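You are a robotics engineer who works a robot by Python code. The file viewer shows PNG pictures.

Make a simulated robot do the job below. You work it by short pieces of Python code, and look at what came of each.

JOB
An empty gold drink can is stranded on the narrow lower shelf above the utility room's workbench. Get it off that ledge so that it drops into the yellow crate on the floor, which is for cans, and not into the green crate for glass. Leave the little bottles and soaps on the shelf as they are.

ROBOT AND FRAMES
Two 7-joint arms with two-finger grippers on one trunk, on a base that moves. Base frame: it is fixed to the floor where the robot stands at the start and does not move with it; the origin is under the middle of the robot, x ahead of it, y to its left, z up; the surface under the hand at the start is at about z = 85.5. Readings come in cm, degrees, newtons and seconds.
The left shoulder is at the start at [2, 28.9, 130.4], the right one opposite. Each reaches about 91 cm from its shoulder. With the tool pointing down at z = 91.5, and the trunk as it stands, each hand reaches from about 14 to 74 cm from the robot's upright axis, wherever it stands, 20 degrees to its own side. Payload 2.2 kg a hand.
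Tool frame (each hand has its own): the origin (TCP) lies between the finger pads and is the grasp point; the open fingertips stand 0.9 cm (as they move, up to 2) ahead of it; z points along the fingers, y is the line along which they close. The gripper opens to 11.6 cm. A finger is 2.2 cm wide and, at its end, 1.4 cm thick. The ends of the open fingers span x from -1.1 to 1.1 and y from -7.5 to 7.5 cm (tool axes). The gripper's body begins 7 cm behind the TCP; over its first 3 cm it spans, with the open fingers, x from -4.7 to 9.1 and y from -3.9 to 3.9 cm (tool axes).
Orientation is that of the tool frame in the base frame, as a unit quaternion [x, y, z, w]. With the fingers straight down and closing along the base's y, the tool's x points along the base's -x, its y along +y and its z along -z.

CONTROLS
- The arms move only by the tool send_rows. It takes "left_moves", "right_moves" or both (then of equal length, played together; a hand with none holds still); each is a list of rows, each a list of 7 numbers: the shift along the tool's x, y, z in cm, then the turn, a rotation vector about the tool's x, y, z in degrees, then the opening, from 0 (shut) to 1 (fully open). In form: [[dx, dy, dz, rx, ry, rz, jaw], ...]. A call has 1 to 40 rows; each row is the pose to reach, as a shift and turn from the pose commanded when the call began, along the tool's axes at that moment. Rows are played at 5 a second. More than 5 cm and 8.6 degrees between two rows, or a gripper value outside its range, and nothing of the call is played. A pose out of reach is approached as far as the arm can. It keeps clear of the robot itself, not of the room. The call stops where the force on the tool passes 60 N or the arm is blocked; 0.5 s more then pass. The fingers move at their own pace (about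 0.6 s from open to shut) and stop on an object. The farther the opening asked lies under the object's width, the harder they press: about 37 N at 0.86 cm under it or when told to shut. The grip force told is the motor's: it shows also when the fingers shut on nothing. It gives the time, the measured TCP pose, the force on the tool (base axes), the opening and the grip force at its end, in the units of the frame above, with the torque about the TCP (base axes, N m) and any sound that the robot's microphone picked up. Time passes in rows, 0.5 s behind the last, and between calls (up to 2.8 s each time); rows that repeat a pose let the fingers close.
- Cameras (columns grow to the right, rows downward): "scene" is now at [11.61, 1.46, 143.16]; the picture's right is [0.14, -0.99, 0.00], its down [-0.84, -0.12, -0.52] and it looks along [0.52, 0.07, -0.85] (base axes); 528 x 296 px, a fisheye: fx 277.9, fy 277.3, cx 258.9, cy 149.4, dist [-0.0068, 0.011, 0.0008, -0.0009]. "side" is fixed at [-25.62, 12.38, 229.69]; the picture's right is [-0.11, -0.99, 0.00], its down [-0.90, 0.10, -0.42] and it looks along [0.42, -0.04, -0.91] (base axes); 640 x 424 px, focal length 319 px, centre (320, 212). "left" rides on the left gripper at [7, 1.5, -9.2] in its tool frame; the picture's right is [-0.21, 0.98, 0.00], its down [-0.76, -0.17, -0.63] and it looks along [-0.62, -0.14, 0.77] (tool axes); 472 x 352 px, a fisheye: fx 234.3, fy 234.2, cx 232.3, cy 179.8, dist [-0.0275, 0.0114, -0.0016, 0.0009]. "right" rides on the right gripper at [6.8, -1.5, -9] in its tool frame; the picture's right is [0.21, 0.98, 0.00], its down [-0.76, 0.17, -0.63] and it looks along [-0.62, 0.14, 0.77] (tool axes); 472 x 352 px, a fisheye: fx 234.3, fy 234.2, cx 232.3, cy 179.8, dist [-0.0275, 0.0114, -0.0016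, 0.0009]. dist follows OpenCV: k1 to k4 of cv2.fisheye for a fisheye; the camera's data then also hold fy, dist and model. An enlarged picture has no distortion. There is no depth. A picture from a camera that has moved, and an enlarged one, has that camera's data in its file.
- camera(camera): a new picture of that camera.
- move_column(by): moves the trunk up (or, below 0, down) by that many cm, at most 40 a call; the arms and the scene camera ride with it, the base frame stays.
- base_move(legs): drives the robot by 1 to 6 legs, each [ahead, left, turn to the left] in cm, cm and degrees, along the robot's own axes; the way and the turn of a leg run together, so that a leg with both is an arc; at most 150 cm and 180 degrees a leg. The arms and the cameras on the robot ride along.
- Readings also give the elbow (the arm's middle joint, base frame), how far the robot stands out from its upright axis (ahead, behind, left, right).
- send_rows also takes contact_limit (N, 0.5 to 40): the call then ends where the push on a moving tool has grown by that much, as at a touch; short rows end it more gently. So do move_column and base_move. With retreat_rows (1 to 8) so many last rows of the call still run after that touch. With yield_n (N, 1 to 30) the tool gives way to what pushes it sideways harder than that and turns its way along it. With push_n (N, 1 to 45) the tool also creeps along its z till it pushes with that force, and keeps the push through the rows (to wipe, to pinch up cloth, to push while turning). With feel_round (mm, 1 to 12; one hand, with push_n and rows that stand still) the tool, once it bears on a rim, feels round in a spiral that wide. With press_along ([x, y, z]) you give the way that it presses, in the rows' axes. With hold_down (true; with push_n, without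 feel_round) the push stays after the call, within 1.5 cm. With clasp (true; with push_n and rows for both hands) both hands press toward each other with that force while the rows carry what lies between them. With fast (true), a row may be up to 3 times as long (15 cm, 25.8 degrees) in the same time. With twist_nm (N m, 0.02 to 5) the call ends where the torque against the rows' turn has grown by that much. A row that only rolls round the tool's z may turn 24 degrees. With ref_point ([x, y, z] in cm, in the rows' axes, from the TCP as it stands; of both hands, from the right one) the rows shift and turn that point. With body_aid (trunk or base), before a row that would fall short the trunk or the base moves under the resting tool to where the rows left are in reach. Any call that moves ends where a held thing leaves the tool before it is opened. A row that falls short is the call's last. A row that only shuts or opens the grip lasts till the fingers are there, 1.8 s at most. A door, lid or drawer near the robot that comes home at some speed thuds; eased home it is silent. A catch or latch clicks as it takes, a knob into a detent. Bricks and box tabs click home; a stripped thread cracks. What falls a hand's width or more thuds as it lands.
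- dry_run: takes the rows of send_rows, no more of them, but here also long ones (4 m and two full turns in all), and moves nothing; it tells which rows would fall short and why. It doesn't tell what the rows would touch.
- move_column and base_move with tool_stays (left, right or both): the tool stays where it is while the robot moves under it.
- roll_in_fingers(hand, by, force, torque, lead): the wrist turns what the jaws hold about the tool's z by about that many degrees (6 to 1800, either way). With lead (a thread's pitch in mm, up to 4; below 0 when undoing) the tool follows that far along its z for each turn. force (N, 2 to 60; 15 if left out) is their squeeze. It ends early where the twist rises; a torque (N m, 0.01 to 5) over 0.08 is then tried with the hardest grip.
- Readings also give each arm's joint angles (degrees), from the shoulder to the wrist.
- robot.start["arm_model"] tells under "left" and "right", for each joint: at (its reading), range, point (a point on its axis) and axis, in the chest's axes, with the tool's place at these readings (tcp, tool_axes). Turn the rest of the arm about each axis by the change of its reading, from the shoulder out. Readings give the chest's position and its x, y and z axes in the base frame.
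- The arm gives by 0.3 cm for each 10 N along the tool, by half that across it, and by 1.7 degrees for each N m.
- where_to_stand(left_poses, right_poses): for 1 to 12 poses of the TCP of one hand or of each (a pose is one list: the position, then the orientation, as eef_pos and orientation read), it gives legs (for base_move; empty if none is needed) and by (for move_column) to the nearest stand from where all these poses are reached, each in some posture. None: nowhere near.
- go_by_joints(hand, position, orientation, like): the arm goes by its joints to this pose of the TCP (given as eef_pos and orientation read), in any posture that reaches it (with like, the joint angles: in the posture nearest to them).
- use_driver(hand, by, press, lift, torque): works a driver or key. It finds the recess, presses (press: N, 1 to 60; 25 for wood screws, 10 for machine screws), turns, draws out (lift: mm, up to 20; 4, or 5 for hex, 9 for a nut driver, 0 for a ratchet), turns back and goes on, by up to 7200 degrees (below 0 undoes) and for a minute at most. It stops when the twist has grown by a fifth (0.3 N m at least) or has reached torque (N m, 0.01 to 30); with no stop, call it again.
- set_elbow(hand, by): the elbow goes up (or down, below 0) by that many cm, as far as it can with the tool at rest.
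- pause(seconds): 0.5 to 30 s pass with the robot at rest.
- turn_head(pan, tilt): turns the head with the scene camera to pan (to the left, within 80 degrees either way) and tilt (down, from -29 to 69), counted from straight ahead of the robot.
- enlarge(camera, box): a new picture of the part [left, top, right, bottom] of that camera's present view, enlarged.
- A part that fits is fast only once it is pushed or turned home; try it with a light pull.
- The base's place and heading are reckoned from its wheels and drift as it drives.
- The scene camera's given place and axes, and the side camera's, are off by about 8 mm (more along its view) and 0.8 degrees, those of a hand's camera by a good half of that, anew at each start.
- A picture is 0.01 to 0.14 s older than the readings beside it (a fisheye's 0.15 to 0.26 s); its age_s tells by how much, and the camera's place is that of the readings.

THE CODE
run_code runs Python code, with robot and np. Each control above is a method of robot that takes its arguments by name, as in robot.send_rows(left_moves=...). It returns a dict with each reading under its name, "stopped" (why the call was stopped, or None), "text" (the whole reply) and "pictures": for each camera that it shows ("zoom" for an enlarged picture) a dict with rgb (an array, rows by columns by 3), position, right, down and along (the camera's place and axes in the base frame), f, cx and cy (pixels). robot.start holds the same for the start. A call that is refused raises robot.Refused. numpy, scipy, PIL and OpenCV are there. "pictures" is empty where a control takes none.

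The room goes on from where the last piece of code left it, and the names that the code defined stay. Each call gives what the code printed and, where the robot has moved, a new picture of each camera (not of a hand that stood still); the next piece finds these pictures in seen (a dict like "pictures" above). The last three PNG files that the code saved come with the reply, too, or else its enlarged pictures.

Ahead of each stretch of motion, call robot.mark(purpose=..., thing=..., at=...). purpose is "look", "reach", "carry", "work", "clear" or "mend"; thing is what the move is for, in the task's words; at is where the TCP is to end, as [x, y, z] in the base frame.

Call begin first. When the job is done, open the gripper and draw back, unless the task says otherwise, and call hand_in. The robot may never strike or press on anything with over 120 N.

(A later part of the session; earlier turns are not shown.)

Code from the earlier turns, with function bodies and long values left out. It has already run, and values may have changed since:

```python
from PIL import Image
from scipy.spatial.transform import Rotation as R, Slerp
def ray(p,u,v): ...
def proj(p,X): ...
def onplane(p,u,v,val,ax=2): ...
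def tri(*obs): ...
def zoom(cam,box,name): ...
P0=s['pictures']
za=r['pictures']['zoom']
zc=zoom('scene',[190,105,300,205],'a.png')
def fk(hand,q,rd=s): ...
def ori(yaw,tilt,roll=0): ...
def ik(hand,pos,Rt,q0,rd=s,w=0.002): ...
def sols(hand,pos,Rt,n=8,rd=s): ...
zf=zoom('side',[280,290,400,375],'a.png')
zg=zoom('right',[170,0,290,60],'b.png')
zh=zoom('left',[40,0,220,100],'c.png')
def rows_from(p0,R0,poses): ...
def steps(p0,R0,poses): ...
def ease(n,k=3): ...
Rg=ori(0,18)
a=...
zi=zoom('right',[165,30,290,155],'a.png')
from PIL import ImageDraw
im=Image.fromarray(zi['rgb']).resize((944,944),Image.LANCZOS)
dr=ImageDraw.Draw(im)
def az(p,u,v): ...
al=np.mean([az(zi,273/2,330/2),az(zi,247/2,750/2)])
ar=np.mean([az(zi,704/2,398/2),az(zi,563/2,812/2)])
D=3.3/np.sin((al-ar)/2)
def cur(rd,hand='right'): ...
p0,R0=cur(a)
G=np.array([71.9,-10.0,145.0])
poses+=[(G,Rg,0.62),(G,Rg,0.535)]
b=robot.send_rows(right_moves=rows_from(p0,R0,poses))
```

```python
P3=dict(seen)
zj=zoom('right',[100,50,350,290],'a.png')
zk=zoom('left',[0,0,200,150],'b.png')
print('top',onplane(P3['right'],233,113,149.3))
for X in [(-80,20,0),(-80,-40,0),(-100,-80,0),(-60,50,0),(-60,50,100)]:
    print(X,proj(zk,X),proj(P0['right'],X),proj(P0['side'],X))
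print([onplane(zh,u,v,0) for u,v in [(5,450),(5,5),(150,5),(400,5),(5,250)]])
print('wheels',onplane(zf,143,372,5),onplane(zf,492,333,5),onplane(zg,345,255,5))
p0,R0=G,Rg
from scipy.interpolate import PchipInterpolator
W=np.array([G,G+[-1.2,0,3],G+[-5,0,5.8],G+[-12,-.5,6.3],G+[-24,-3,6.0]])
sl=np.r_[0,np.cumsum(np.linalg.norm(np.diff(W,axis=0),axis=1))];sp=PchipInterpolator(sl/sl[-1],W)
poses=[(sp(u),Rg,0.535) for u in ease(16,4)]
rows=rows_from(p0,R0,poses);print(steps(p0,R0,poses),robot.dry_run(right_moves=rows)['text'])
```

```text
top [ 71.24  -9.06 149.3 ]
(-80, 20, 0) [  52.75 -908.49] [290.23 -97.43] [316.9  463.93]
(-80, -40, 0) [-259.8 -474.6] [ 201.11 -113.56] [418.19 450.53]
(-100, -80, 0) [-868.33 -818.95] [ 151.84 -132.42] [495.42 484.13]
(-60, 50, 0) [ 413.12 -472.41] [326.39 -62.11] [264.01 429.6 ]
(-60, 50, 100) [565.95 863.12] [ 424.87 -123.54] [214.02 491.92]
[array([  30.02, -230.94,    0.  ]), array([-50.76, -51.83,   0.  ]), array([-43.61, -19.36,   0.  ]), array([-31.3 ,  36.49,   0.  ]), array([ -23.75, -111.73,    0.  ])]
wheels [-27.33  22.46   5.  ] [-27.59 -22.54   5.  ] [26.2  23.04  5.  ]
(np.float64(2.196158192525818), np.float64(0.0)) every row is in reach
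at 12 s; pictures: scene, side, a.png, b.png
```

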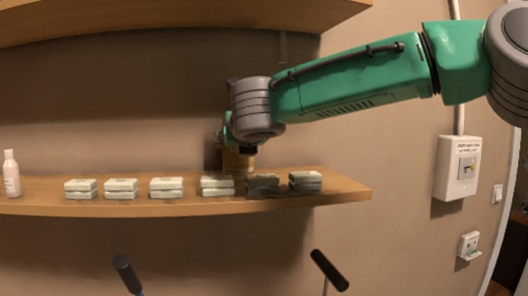

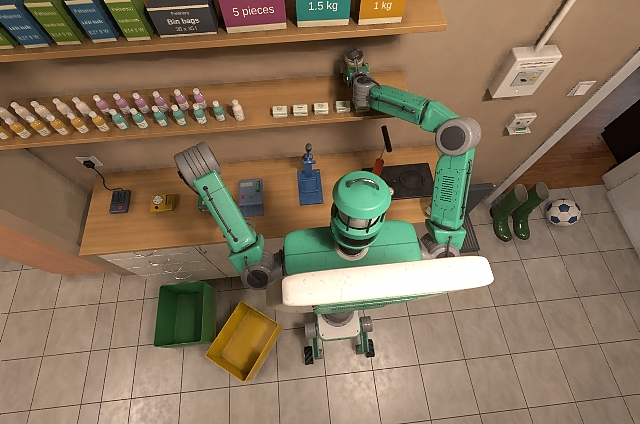

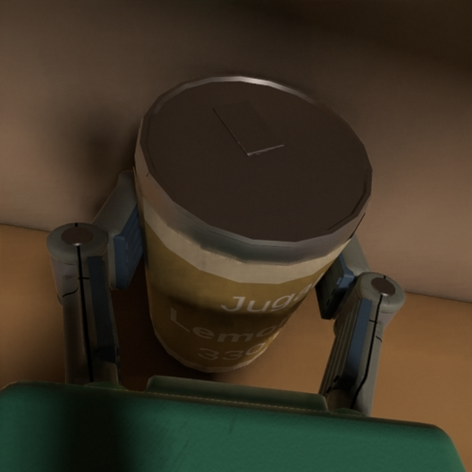

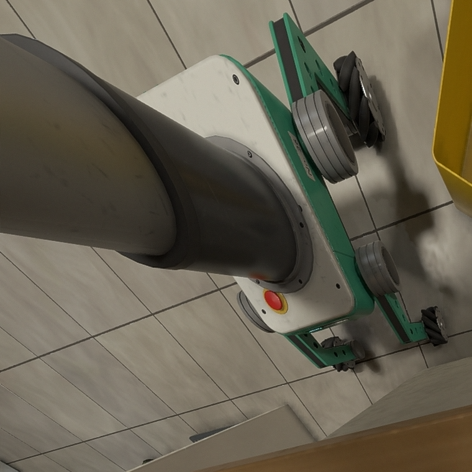

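```python
robot.mark(purpose='carry',thing='empty gold drink can',at=[float(x) for x in W[-1]])
c=robot.send_rows(right_moves=rows);print(c['text'])
```

```text
t: 15.8
left_eef_pos: [31.1, 42.89, 99.89]
left_orientation: [0.0, 1.0, 0.0, -0.001]
left_wrist_force: [0.6, -0.2, 1.0]
left_torque: [-0.02, -0.02, -0.01]
left_gripper_width: 11.45
left_grasp_force: 0.0
left_joint angles: [139.1, 18.0, -19.1, 133.8, -7.9, -2.2, -18.1]
left_elbow: [26.77, 41.17, 154.33]
right_eef_pos: [47.72, -13.18, 150.69]
right_orientation: [0.809, 0.002, 0.588, 0.001]
right_wrist_force: [0.5, -0.1, -0.5]
right_torque: [-0.01, 0.01, -0.02]
right_gripper_width: 6.2
right_grasp_force: 5.1
right_joint angles: [154.9, 31.2, 69.6, 120.4, -108.3, -72.7, -87.1]
right_elbow: [16.53, -45.1, 159.32]
right joints allow a turn about the tool's z of: [280.0, -90.0]
trunk travel left (down, up): [-44.7, 4.3]
robot x, y, heading: [-0.01, 0.14, 0.1]
stands out: [50.1, 27.5, 50.4, 52.5]
chest position: [0.32, 0.18, 130.11]
chest axes: [[1.0, 0.0, -0.0031], [0.0, 1.0, -0.0007], [0.0031, 0.0007, 1.0]]
head pan, tilt: [-12.0, 8.1]
at 16 s; pictures: scene, right, side
```

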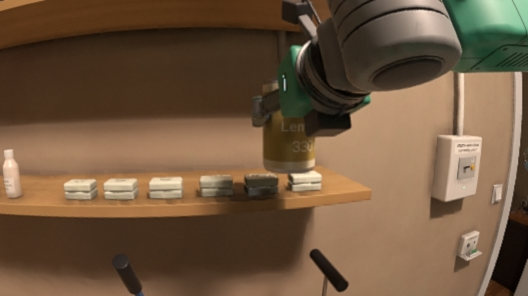

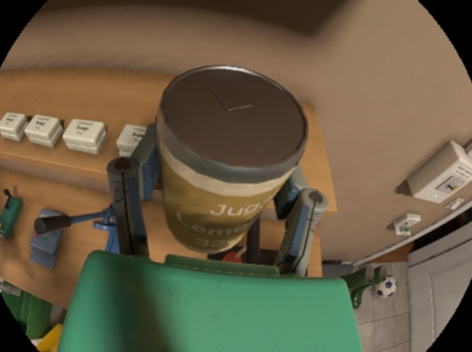

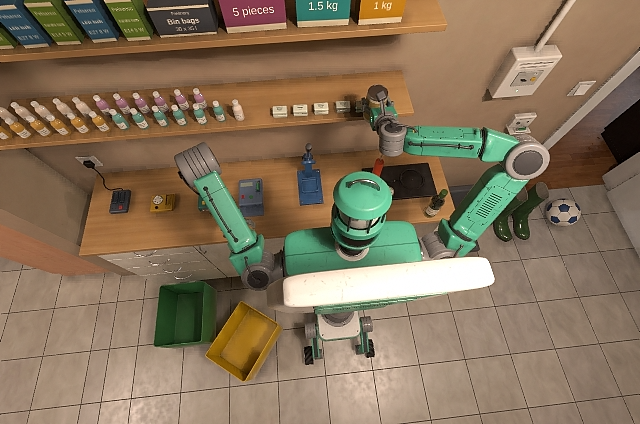

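```python
robot.mark(purpose='carry',thing='empty gold drink can',at=[25.7,-19.2,150.7])
d=robot.base_move(legs=[[-22,-6,0]]);print(d['text'])
```

```text
t: 18.1
left_eef_pos: [9.35, 37.27, 99.72]
left_orientation: [-0.001, 1.0, -0.001, -0.001]
left_wrist_force: [0.7, 0.5, 0.1]
left_torque: [-0.01, 0.0, -0.02]
left_gripper_width: 11.45
left_grasp_force: 0.1
left_joint angles: [139.1, 18.0, -19.1, 133.8, -7.9, -2.2, -18.1]
left_elbow: [5.05, 35.38, 154.35]
right_eef_pos: [26.31, -18.76, 150.74]
right_orientation: [0.809, 0.002, 0.588, 0.0]
right_wrist_force: [0.3, 0.5, 0.2]
right_torque: [0.0, 0.01, 0.0]
right_gripper_width: 6.2
right_grasp_force: 5.7
right_joint angles: [155.0, 31.2, 69.6, 120.3, -108.2, -72.7, -87.1]
right_elbow: [-4.76, -50.8, 159.39]
trunk travel left (down, up): [-44.6, 4.4]
robot x, y, heading: [-21.69, -5.71, 0.2]
stands out: [50.2, 31.1, 50.4, 52.4]
chest position: [-21.11, -5.68, 130.24]
chest axes: [[1.0, 0.003, -0.0035], [-0.003, 1.0, -0.001], [0.0035, 0.001, 1.0]]
head pan, tilt: [-12.0, 8.1]
at 18 s; pictures: scene, right, left, side
```

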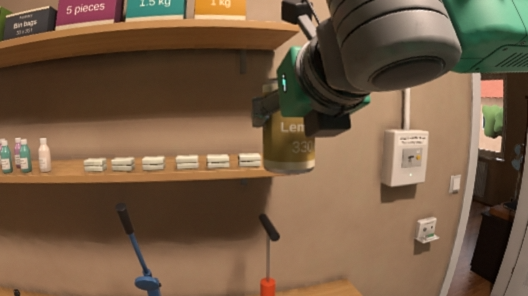

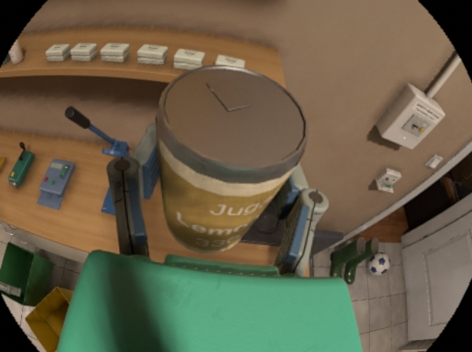

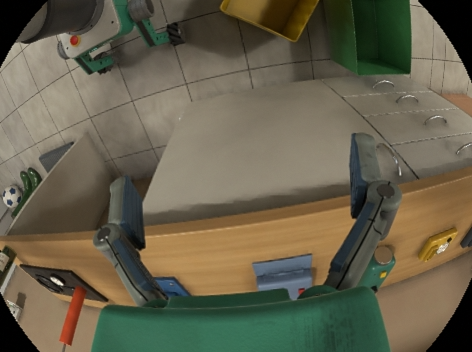

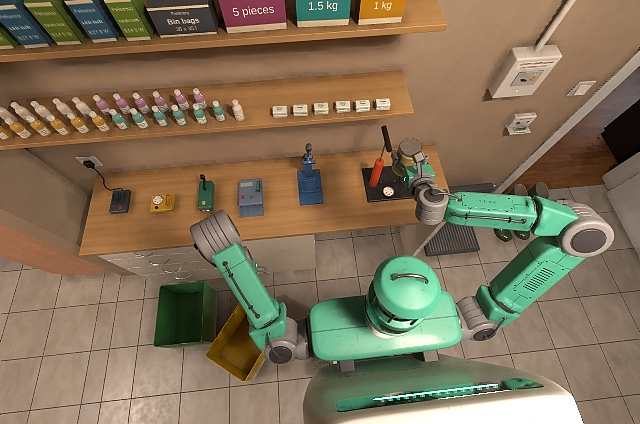

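```python
p0,R0=cur(d);B=np.array(d['robot x, y, heading'])
CR=np.array([-9.8,56.8])
rel=R.from_euler('z',-100,degrees=True).apply([*(CR-B[:2]),0]);print(rel)
for tilt,z in ((55,66),(65,64),(70,62)):
    T=np.array([B[0]+rel[0],B[1]+rel[1],z]);Rt=ori(5,tilt)
    sl_=Slerp([0,1],R.concatenate([R0,Rt]))
    poses=[(p0+(T-p0)*u+np.array([8,0,0])*np.sin(np.pi*u),sl_(min(u,1)),0.535) for u in ease(26,4)]
    q=np.array(d['right_joint angles'])
    for p,Rj,_ in poses: q,e=ik('right',p,Rj,q,d)
    print(tilt,z,q.round(0),round(e,2),fk('right',q,d)[2][3]-[B[0],B[1],0],steps(p0,R0,poses),robot.dry_run(right_moves=rows_from(p0,R0,poses))['text'])
```

```text
[ 59.5  -22.56   0.  ]
55 66 [  62.   12.   43.   52. -160.  -23.  -65.] 0.0 [ 32.94 -34.8  111.25] (np.float64(4.018924261709525), np.float64(1.6224493692037312)) every row is in reach
65 64 [  61.    6.   35.   39. -107.  -14. -108.] 0.0 [ 32.82 -31.07 110.34] (np.float64(4.098788821310228), np.float64(2.0542308163429603)) every row is in reach
70 62 [  50.    2.   60.   16.  -83.  -24. -158.] 0.01 [ 28.99 -27.46 105.44] (np.float64(4.178936498127705), np.float64(2.2705315167283113)) every row is in reach
at 18 s; pictures: scene, side
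```

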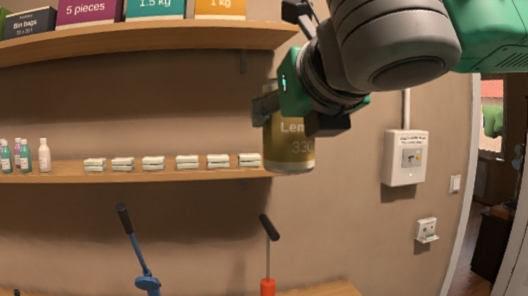

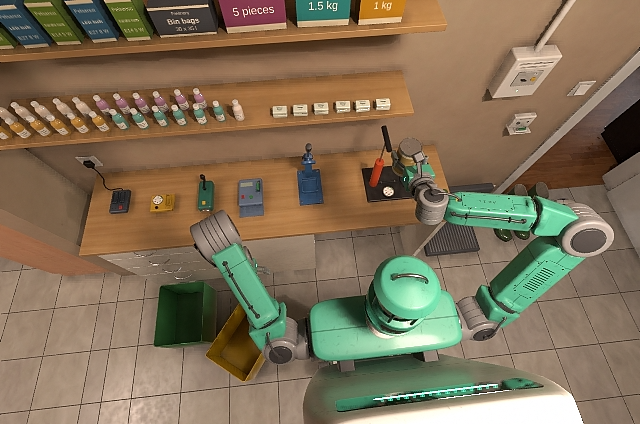

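```python
e_=R.from_euler('z',100,degrees=True).apply(p0-[B[0],B[1],0])+[B[0],B[1],0]
robot.mark(purpose='carry',thing='empty gold drink can',at=[float(x) for x in e_])
e=robot.base_move(legs=[[0,0,100]]);print(e['text'])
```

```text
t: 22.8
left_eef_pos: [-71.02, 13.3, 99.62]
left_orientation: [0.792, -0.61, 0.001, 0.0]
left_wrist_force: [-0.3, 0.5, -0.3]
left_torque: [0.0, 0.01, 0.0]
left_gripper_width: 11.45
left_grasp_force: 0.1
left_joint angles: [139.2, 18.0, -19.1, 133.9, -7.9, -2.1, -18.1]
left_elbow: [-68.21, 9.36, 154.23]
right_eef_pos: [-21.03, 43.76, 150.76]
right_orientation: [0.492, 0.643, 0.359, -0.465]
right_wrist_force: [-0.2, 0.1, 0.1]
right_torque: [0.0, -0.01, 0.0]
right_gripper_width: 6.2
right_grasp_force: 5.2
right_joint angles: [155.0, 31.2, 69.5, 120.4, -108.2, -72.7, -87.0]
right_elbow: [17.83, 22.15, 159.5]
trunk travel left (down, up): [-44.6, 4.4]
robot x, y, heading: [-21.85, -5.66, 104.5]
stands out: [50.1, 29.8, 50.5, 52.3]
chest position: [-21.85, -5.55, 130.23]
chest axes: [[-0.2554, 0.9668, -0.003], [-0.9668, -0.2554, -0.0014], [-0.0021, 0.0026, 1.0]]
head pan, tilt: [-12.0, 8.0]
at 23 s; pictures: scene, right, left, side
```

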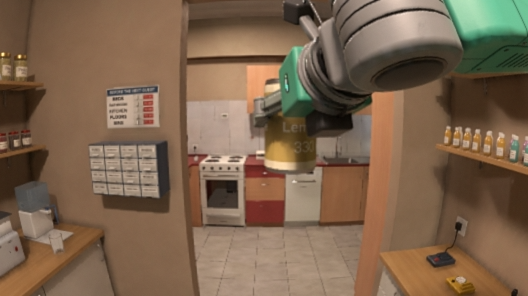

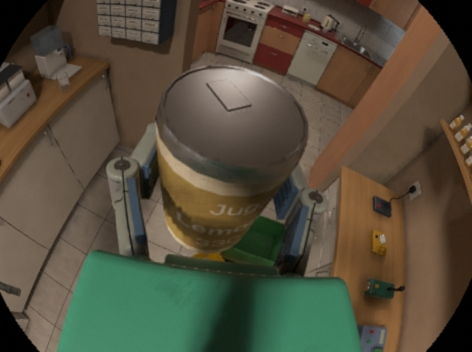

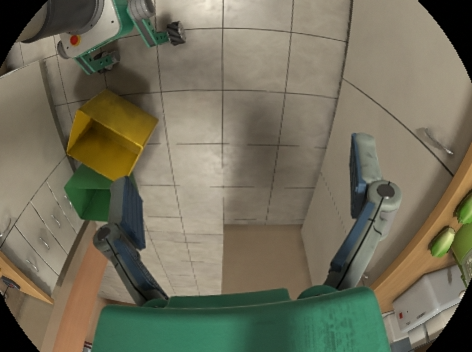

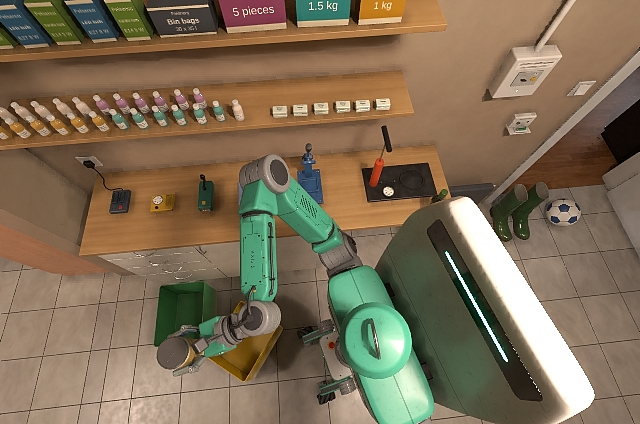

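```python
P4=dict(seen)
zl=zoom('left',[50,75,175,200],'a.png')
im=Image.fromarray(zl['rgb']);dr=ImageDraw.Draw(im)
for X in [(12.9,57.6),(-16.3,78.7),(-32.4,56.5),(-3.3,35.5),CR]:
    u,v=proj(zl,[*X,25]);dr.ellipse([u-3,v-3,u+3,v+3],fill='cyan')
im.save('a.png')
print('other counter foot',[onplane(P4['left'],u,v,0) for u,v in [(322,170),(340,85),(350,20)]])
p0,R0=cur(e)
T=np.array([*CR,66.]);Rt=ori(104.5,55)
sl_=Slerp([0,1],R.concatenate([R0,Rt]))
fw=np.array([np.cos(np.radians(104.5)),np.sin(np.radians(104.5)),0])
poses=[(p0+(T-p0)*u+6*fw*np.sin(np.pi*u),sl_(min(u,1)),0.535) for u in ease(24,4)]
q=np.array(e['right_joint angles'])
for p,Rj,_ in poses:
    q,er=ik('right',p,Rj,q,e);print(p.round(0),q.round(0),fk('right',q,e)[2][3].round(0))
rows=rows_from(p0,R0,poses)
print(steps(p0,R0,poses),robot.dry_run(right_moves=rows)['text'])
```

```text
other counter foot [array([-128.83,   84.72,    0.  ]), array([-125.83,   30.96,    0.  ]), array([-125.01,   -3.63,    0.  ])]
[-21.  44. 150.] [ 154.   31.   69.  120. -109.  -72.  -86.] [ 18.  23. 159.]
[-21.  45. 148.] [ 152.   31.   68.  122. -111.  -72.  -85.] [ 18.  23. 159.]
[-21.  46. 145.] [ 150.   32.   66.  123. -114.  -71.  -83.] [ 18.  25. 158.]
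[-20.  47. 141.] [ 146.   32.   63.  125. -119.  -70.  -80.] [ 17.  26. 156.]
[-20.  49. 137.] [ 142.   32.   61.  126. -123.  -69.  -77.] [ 17.  28. 155.]
[-20.  50. 133.] [ 138.   33.   58.  126. -127.  -68.  -75.] [ 17.  30. 153.]
[-19.  51. 129.] [ 134.   33.   56.  126. -132.  -67.  -73.] [ 17.  32. 151.]
[-19.  53. 125.] [ 129.   33.   54.  125. -136.  -66.  -71.] [ 16.  33. 149.]
[-18.  54. 120.] [ 125.   33.   52.  124. -140.  -65.  -70.] [ 16.  34. 147.]
[-18.  55. 116.] [ 120.   32.   50.  122. -144.  -64.  -68.] [ 16.  36. 145.]
[-17.  55. 112.] [ 116.   32.   48.  120. -147.  -62.  -67.] [ 15.  37. 142.]
[-17.  56. 108.] [ 112.   32.   47.  117. -150.  -60.  -66.] [ 15.  38. 140.]
[-16.  57. 104.] [ 107.   31.   46.  114. -153.  -58.  -65.] [ 14.  38. 138.]
[-16.  57. 100.] [ 103.   31.   45.  110. -156.  -56.  -64.] [ 14.  39. 135.]
[-15.  57.  96.] [  98.   30.   44.  106. -158.  -54.  -63.] [ 14.  39. 133.]
[-15.  58.  92.] [  94.   29.   44.  102. -160.  -51.  -62.] [ 13.  39. 130.]
[-14.  58.  88.] [  89.   28.   43.   97. -162.  -49.  -61.] [ 12.  39. 128.]
[-13.  58.  84.] [  83.   29.   46.   92. -163.  -46.  -63.] [ 13.  39. 124.]
[-12.  58.  80.] [  77.   29.   49.   86. -163.  -44.  -67.] [ 13.  38. 121.]
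[-12.  57.  76.] [  71.   28.   52.   79. -163.  -40.  -69.] [ 12.  37. 118.]
[-11.  57.  72.] [  66.   26.   55.   71. -163.  -36.  -72.] [ 12.  36. 115.]
[-10.  57.  69.] [  61.   25.   57.   65. -163.  -33.  -75.] [ 11.  35. 112.]
[-10.  57.  67.] [  58.   23.   59.   60. -163.  -30.  -76.] [ 10.  34. 111.]
[-10.  57.  66.] [  56.   23.   60.   57. -163.  -29.  -77.] [ 10.  33. 110.]
(np.float64(4.300876888701732), np.float64(1.7586883653368348)) right hand would fall short: row 20, 21, 22 (row 20: joint 5 at its end (1 is at the shoulder); short by 2.5 cm and 1.0 degrees; another posture of the arm reaches the last pose; with body_aid the robot looks for a place from which the rows are in reach)
at 23 s; pictures: scene, side, a.png
```

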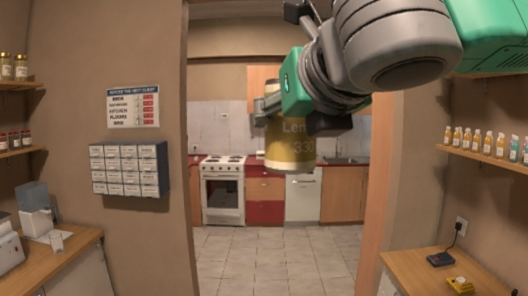

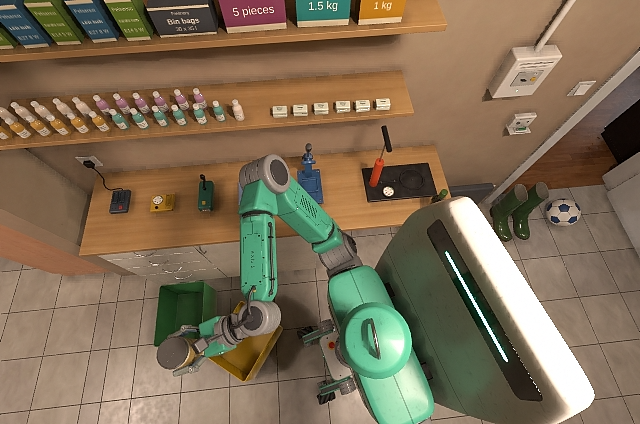

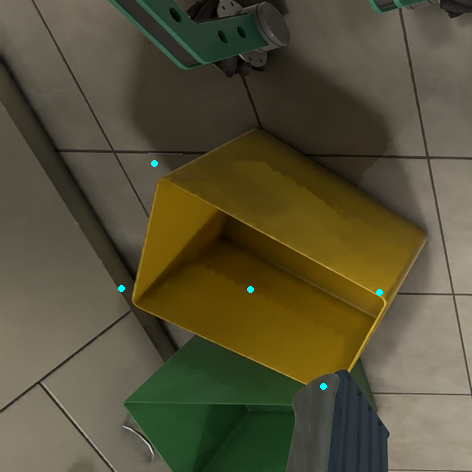

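```python
cs=[onplane(zl,u,v,25) for u,v in [(132,304),(159,177),(388,299)]];print(cs)
CR2=((cs[0]+cs[2])/2)[:2];print(CR2)
CRm=0.7*CR2+0.3*CR
T=np.array([*CRm,65.]);Rt=ori(117,57)
sl_=Slerp([0,1],R.concatenate([R0,Rt]))
poses=[(p0+(T-p0)*u+4*fw*np.sin(np.pi*u),sl_(min(u,1)),0.535) for u in ease(24,4)]
q=np.array(e['right_joint angles'])
for p,Rj,_ in poses: q,er=ik('right',p,Rj,q,e)
print(q,fk('right',q,e)[2][3])
rows=rows_from(p0,R0,poses)
t_=robot.dry_run(right_moves=rows)['text'];print(steps(p0,R0,poses),t_)
if t_.startswith('every'):
    robot.mark(purpose='carry',thing='empty gold drink can',at=[float(x) for x in T])
    f=robot.send_rows(right_moves=rows);print(f['text'])
```

```text
[array([12.64, 60.81, 25.  ]), array([-3.04, 37.54, 25.  ]), array([-33.58,  57.7 ,  25.  ])]
[-10.47  59.25]
[  57.15   19.42   54.01   47.34 -155.07  -13.32  -89.79] [  8.06  33.54 109.67]
(np.float64(4.288452991635931), np.float64(1.9356107835273975)) every row is in reach
t: 28.7
left_eef_pos: [-70.9, 13.28, 99.83]
left_orientation: [0.792, -0.61, 0.001, 0.0]
left_wrist_force: [-0.3, 0.8, -0.4]
left_torque: [0.0, 0.02, -0.04]
left_gripper_width: 11.45
left_grasp_force: 0.1
left_joint angles: [139.1, 18.1, -19.2, 133.9, -8.0, -1.9, -18.2]
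left_elbow: [-68.07, 9.45, 154.29]
right_eef_pos: [-10.48, 58.87, 64.96]
right_orientation: [0.502, 0.817, 0.15, -0.242]
right_wrist_force: [-0.1, -0.1, 0.8]
right_torque: [0.01, 0.0, 0.05]
right_gripper_width: 6.2
right_grasp_force: 4.8
right_joint angles: [57.7, 19.2, 53.0, 47.7, -157.0, -13.6, -86.8]
right_elbow: [7.77, 33.87, 110.05]
right joints allow a turn about the tool's z of: [340.0, -100.0]
trunk travel left (down, up): [-44.6, 4.4]
robot x, y, heading: [-21.85, -5.66, 104.5]
stands out: [62.7, 29.7, 50.4, 46.5]
chest position: [-21.8, -5.3, 130.22]
chest axes: [[-0.2546, 0.967, -0.0039], [-0.967, -0.2546, -0.0006], [-0.0015, 0.0037, 1.0]]
head pan, tilt: [-12.0, 8.0]
at 29 s; pictures: scene, right, side
```

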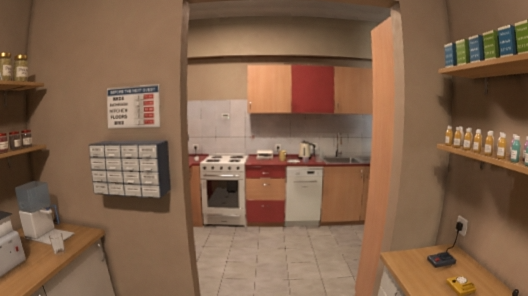

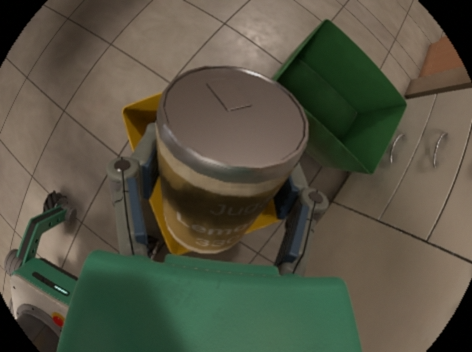

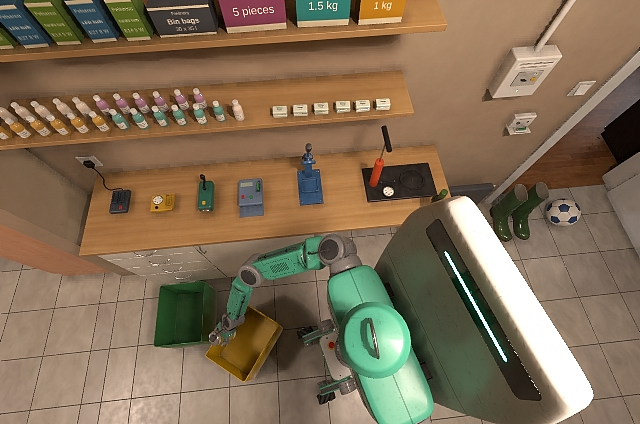

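```python
P5=dict(seen)
print([onplane(P5['right'],u,v,25) for u,v in [(123,110),(177,257)]])
robot.mark(purpose='carry',thing='empty gold drink can',at=[float(T[0]),float(T[1]),27.0])
g=robot.move_column(by=-38);print(g['text'])
```

```text
[array([-33.48,  55.74,  25.  ]), array([-3.21, 35.13, 25.  ])]
t: 33.8
left_eef_pos: [-71.0, 13.2, 62.08]
left_orientation: [0.792, -0.61, 0.001, 0.0]
left_wrist_force: [0.4, 0.3, -0.5]
left_torque: [-0.02, 0.01, -0.02]
left_gripper_width: 11.45
left_grasp_force: 0.1
left_joint angles: [139.4, 18.0, -19.2, 133.9, -8.9, -2.3, -17.2]
left_elbow: [-67.91, 9.57, 116.4]
right_eef_pos: [-10.48, 58.87, 27.06]
right_orientation: [0.502, 0.817, 0.15, -0.243]
right_wrist_force: [0.4, -0.1, -0.7]
right_torque: [0.0, 0.01, -0.01]
right_gripper_width: 6.2
right_grasp_force: 5.3
right_joint angles: [57.9, 19.3, 53.1, 48.1, -156.7, -13.8, -87.1]
right_elbow: [7.88, 33.84, 71.87]
trunk travel left (down, up): [-6.6, 42.4]
robot x, y, heading: [-21.85, -5.66, 104.4]
stands out: [62.6, 29.7, 50.4, 46.6]
chest position: [-21.7, -5.48, 92.31]
chest axes: [[-0.2546, 0.967, -0.0039], [-0.967, -0.2546, -0.0006], [-0.0015, 0.0036, 1.0]]
head pan, tilt: [-12.0, 8.0]
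at 34 s; pictures: scene, right, left, side
```

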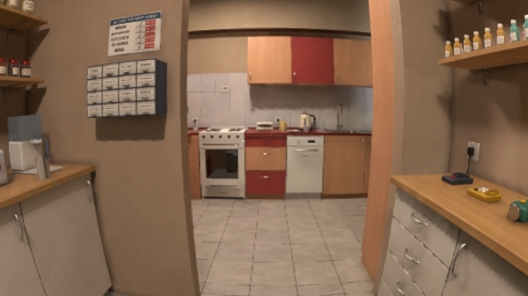

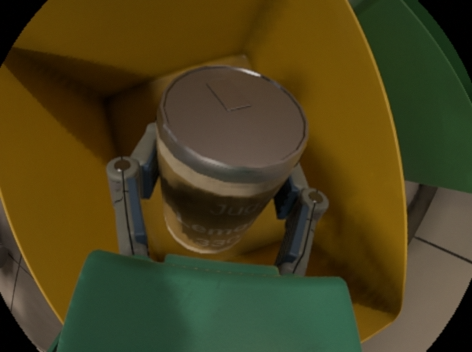

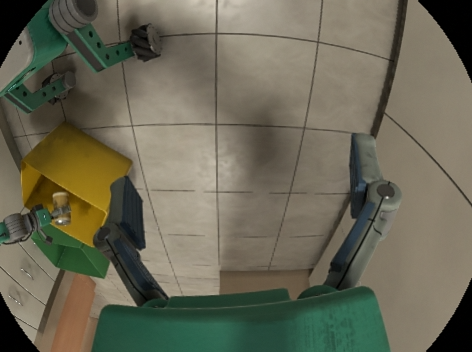

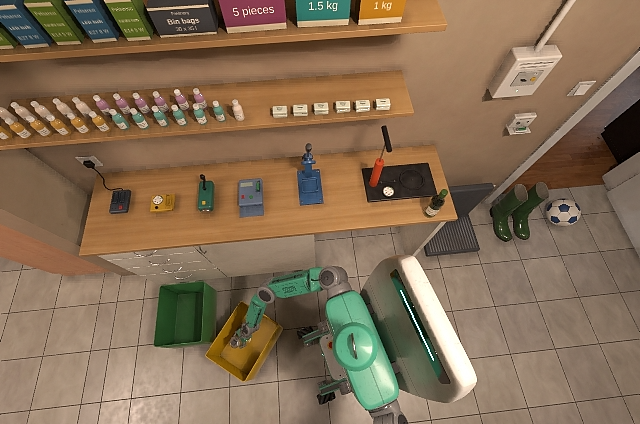

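```python
p0,R0=cur(g)
up=np.array([1.5,-4,22.])
poses=[(p0,R0,1),(p0,R0,1)]+[(p0+up*u,R.from_euler('z',8*u,degrees=True)*R0,1) for u in ease(9,3)]
rows=rows_from(p0,R0,poses)
t_=robot.dry_run(right_moves=rows)['text'];print(t_)
if t_.startswith('every'):
    robot.mark(purpose='clear',thing='empty gold drink can',at=[float(x) for x in p0+up])
    k=robot.send_rows(right_moves=rows);print(k['text'])
    zoom('side',[145,270,305,390],'a.png');zoom('side',[150,60,430,150],'b.png')
```

```text
every row is in reach
t: 38.0
left_eef_pos: [-70.85, 13.34, 61.87]
left_orientation: [0.792, -0.61, 0.001, 0.0]
left_wrist_force: [-0.4, 0.4, 0.6]
left_torque: [-0.01, -0.04, -0.03]
left_gripper_width: 11.45
left_grasp_force: 0.1
left_joint angles: [139.1, 18.1, -19.1, 133.7, -8.8, -2.2, -17.2]
left_elbow: [-68.24, 9.48, 116.22]
right_eef_pos: [-9.21, 54.76, 48.85]
right_orientation: [0.445, 0.849, 0.131, -0.251]
right_wrist_force: [-0.1, -0.7, 0.7]
right_torque: [0.02, -0.03, 0.03]
right_gripper_width: 11.42
right_grasp_force: 0.1
right_joint angles: [90.9, 40.4, 44.1, 99.8, -148.5, -29.1, -96.2]
right_elbow: [19.72, 37.15, 90.55]
right joints allow a turn about the tool's z of: [330.0, -100.0]
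trunk travel left (down, up): [-6.6, 42.4]
robot x, y, heading: [-21.85, -5.66, 104.4]
stands out: [59.4, 29.7, 50.4, 59.2]
chest position: [-21.65, -5.47, 92.36]
chest axes: [[-0.2546, 0.967, -0.0039], [-0.9671, -0.2546, -0.0001], [-0.0011, 0.0038, 1.0]]
head pan, tilt: [-12.0, 8.0]
heard: thud
at 38 s; pictures: scene, right, side, a.png, b.png
```

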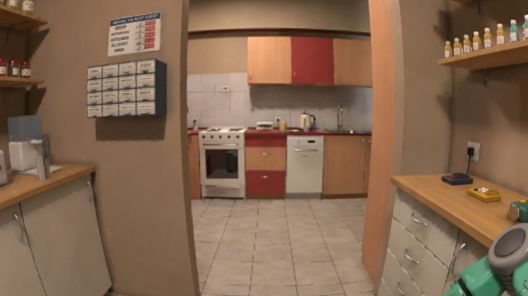

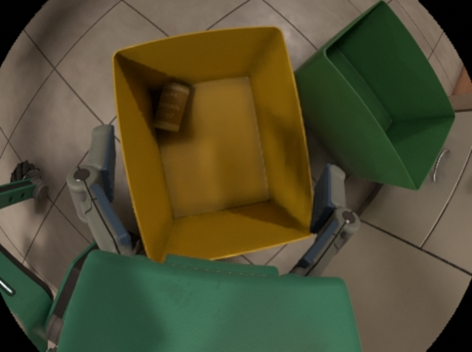

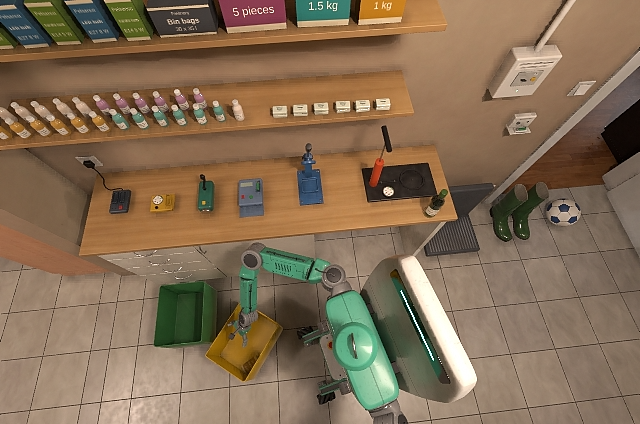

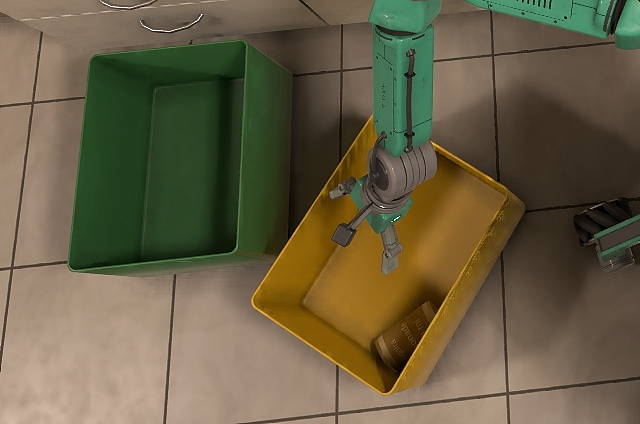

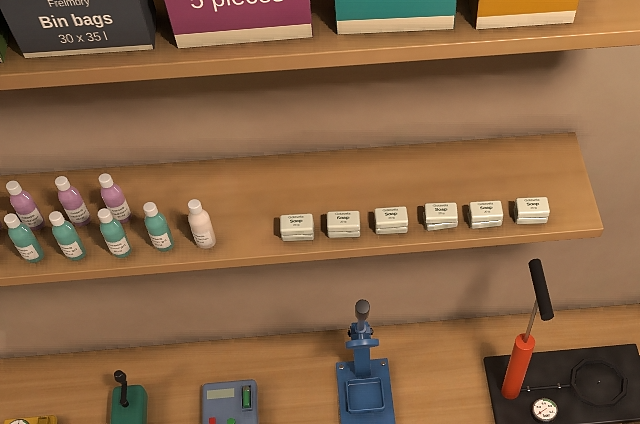

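Request:
hand_in()

```text
Handed in.
```

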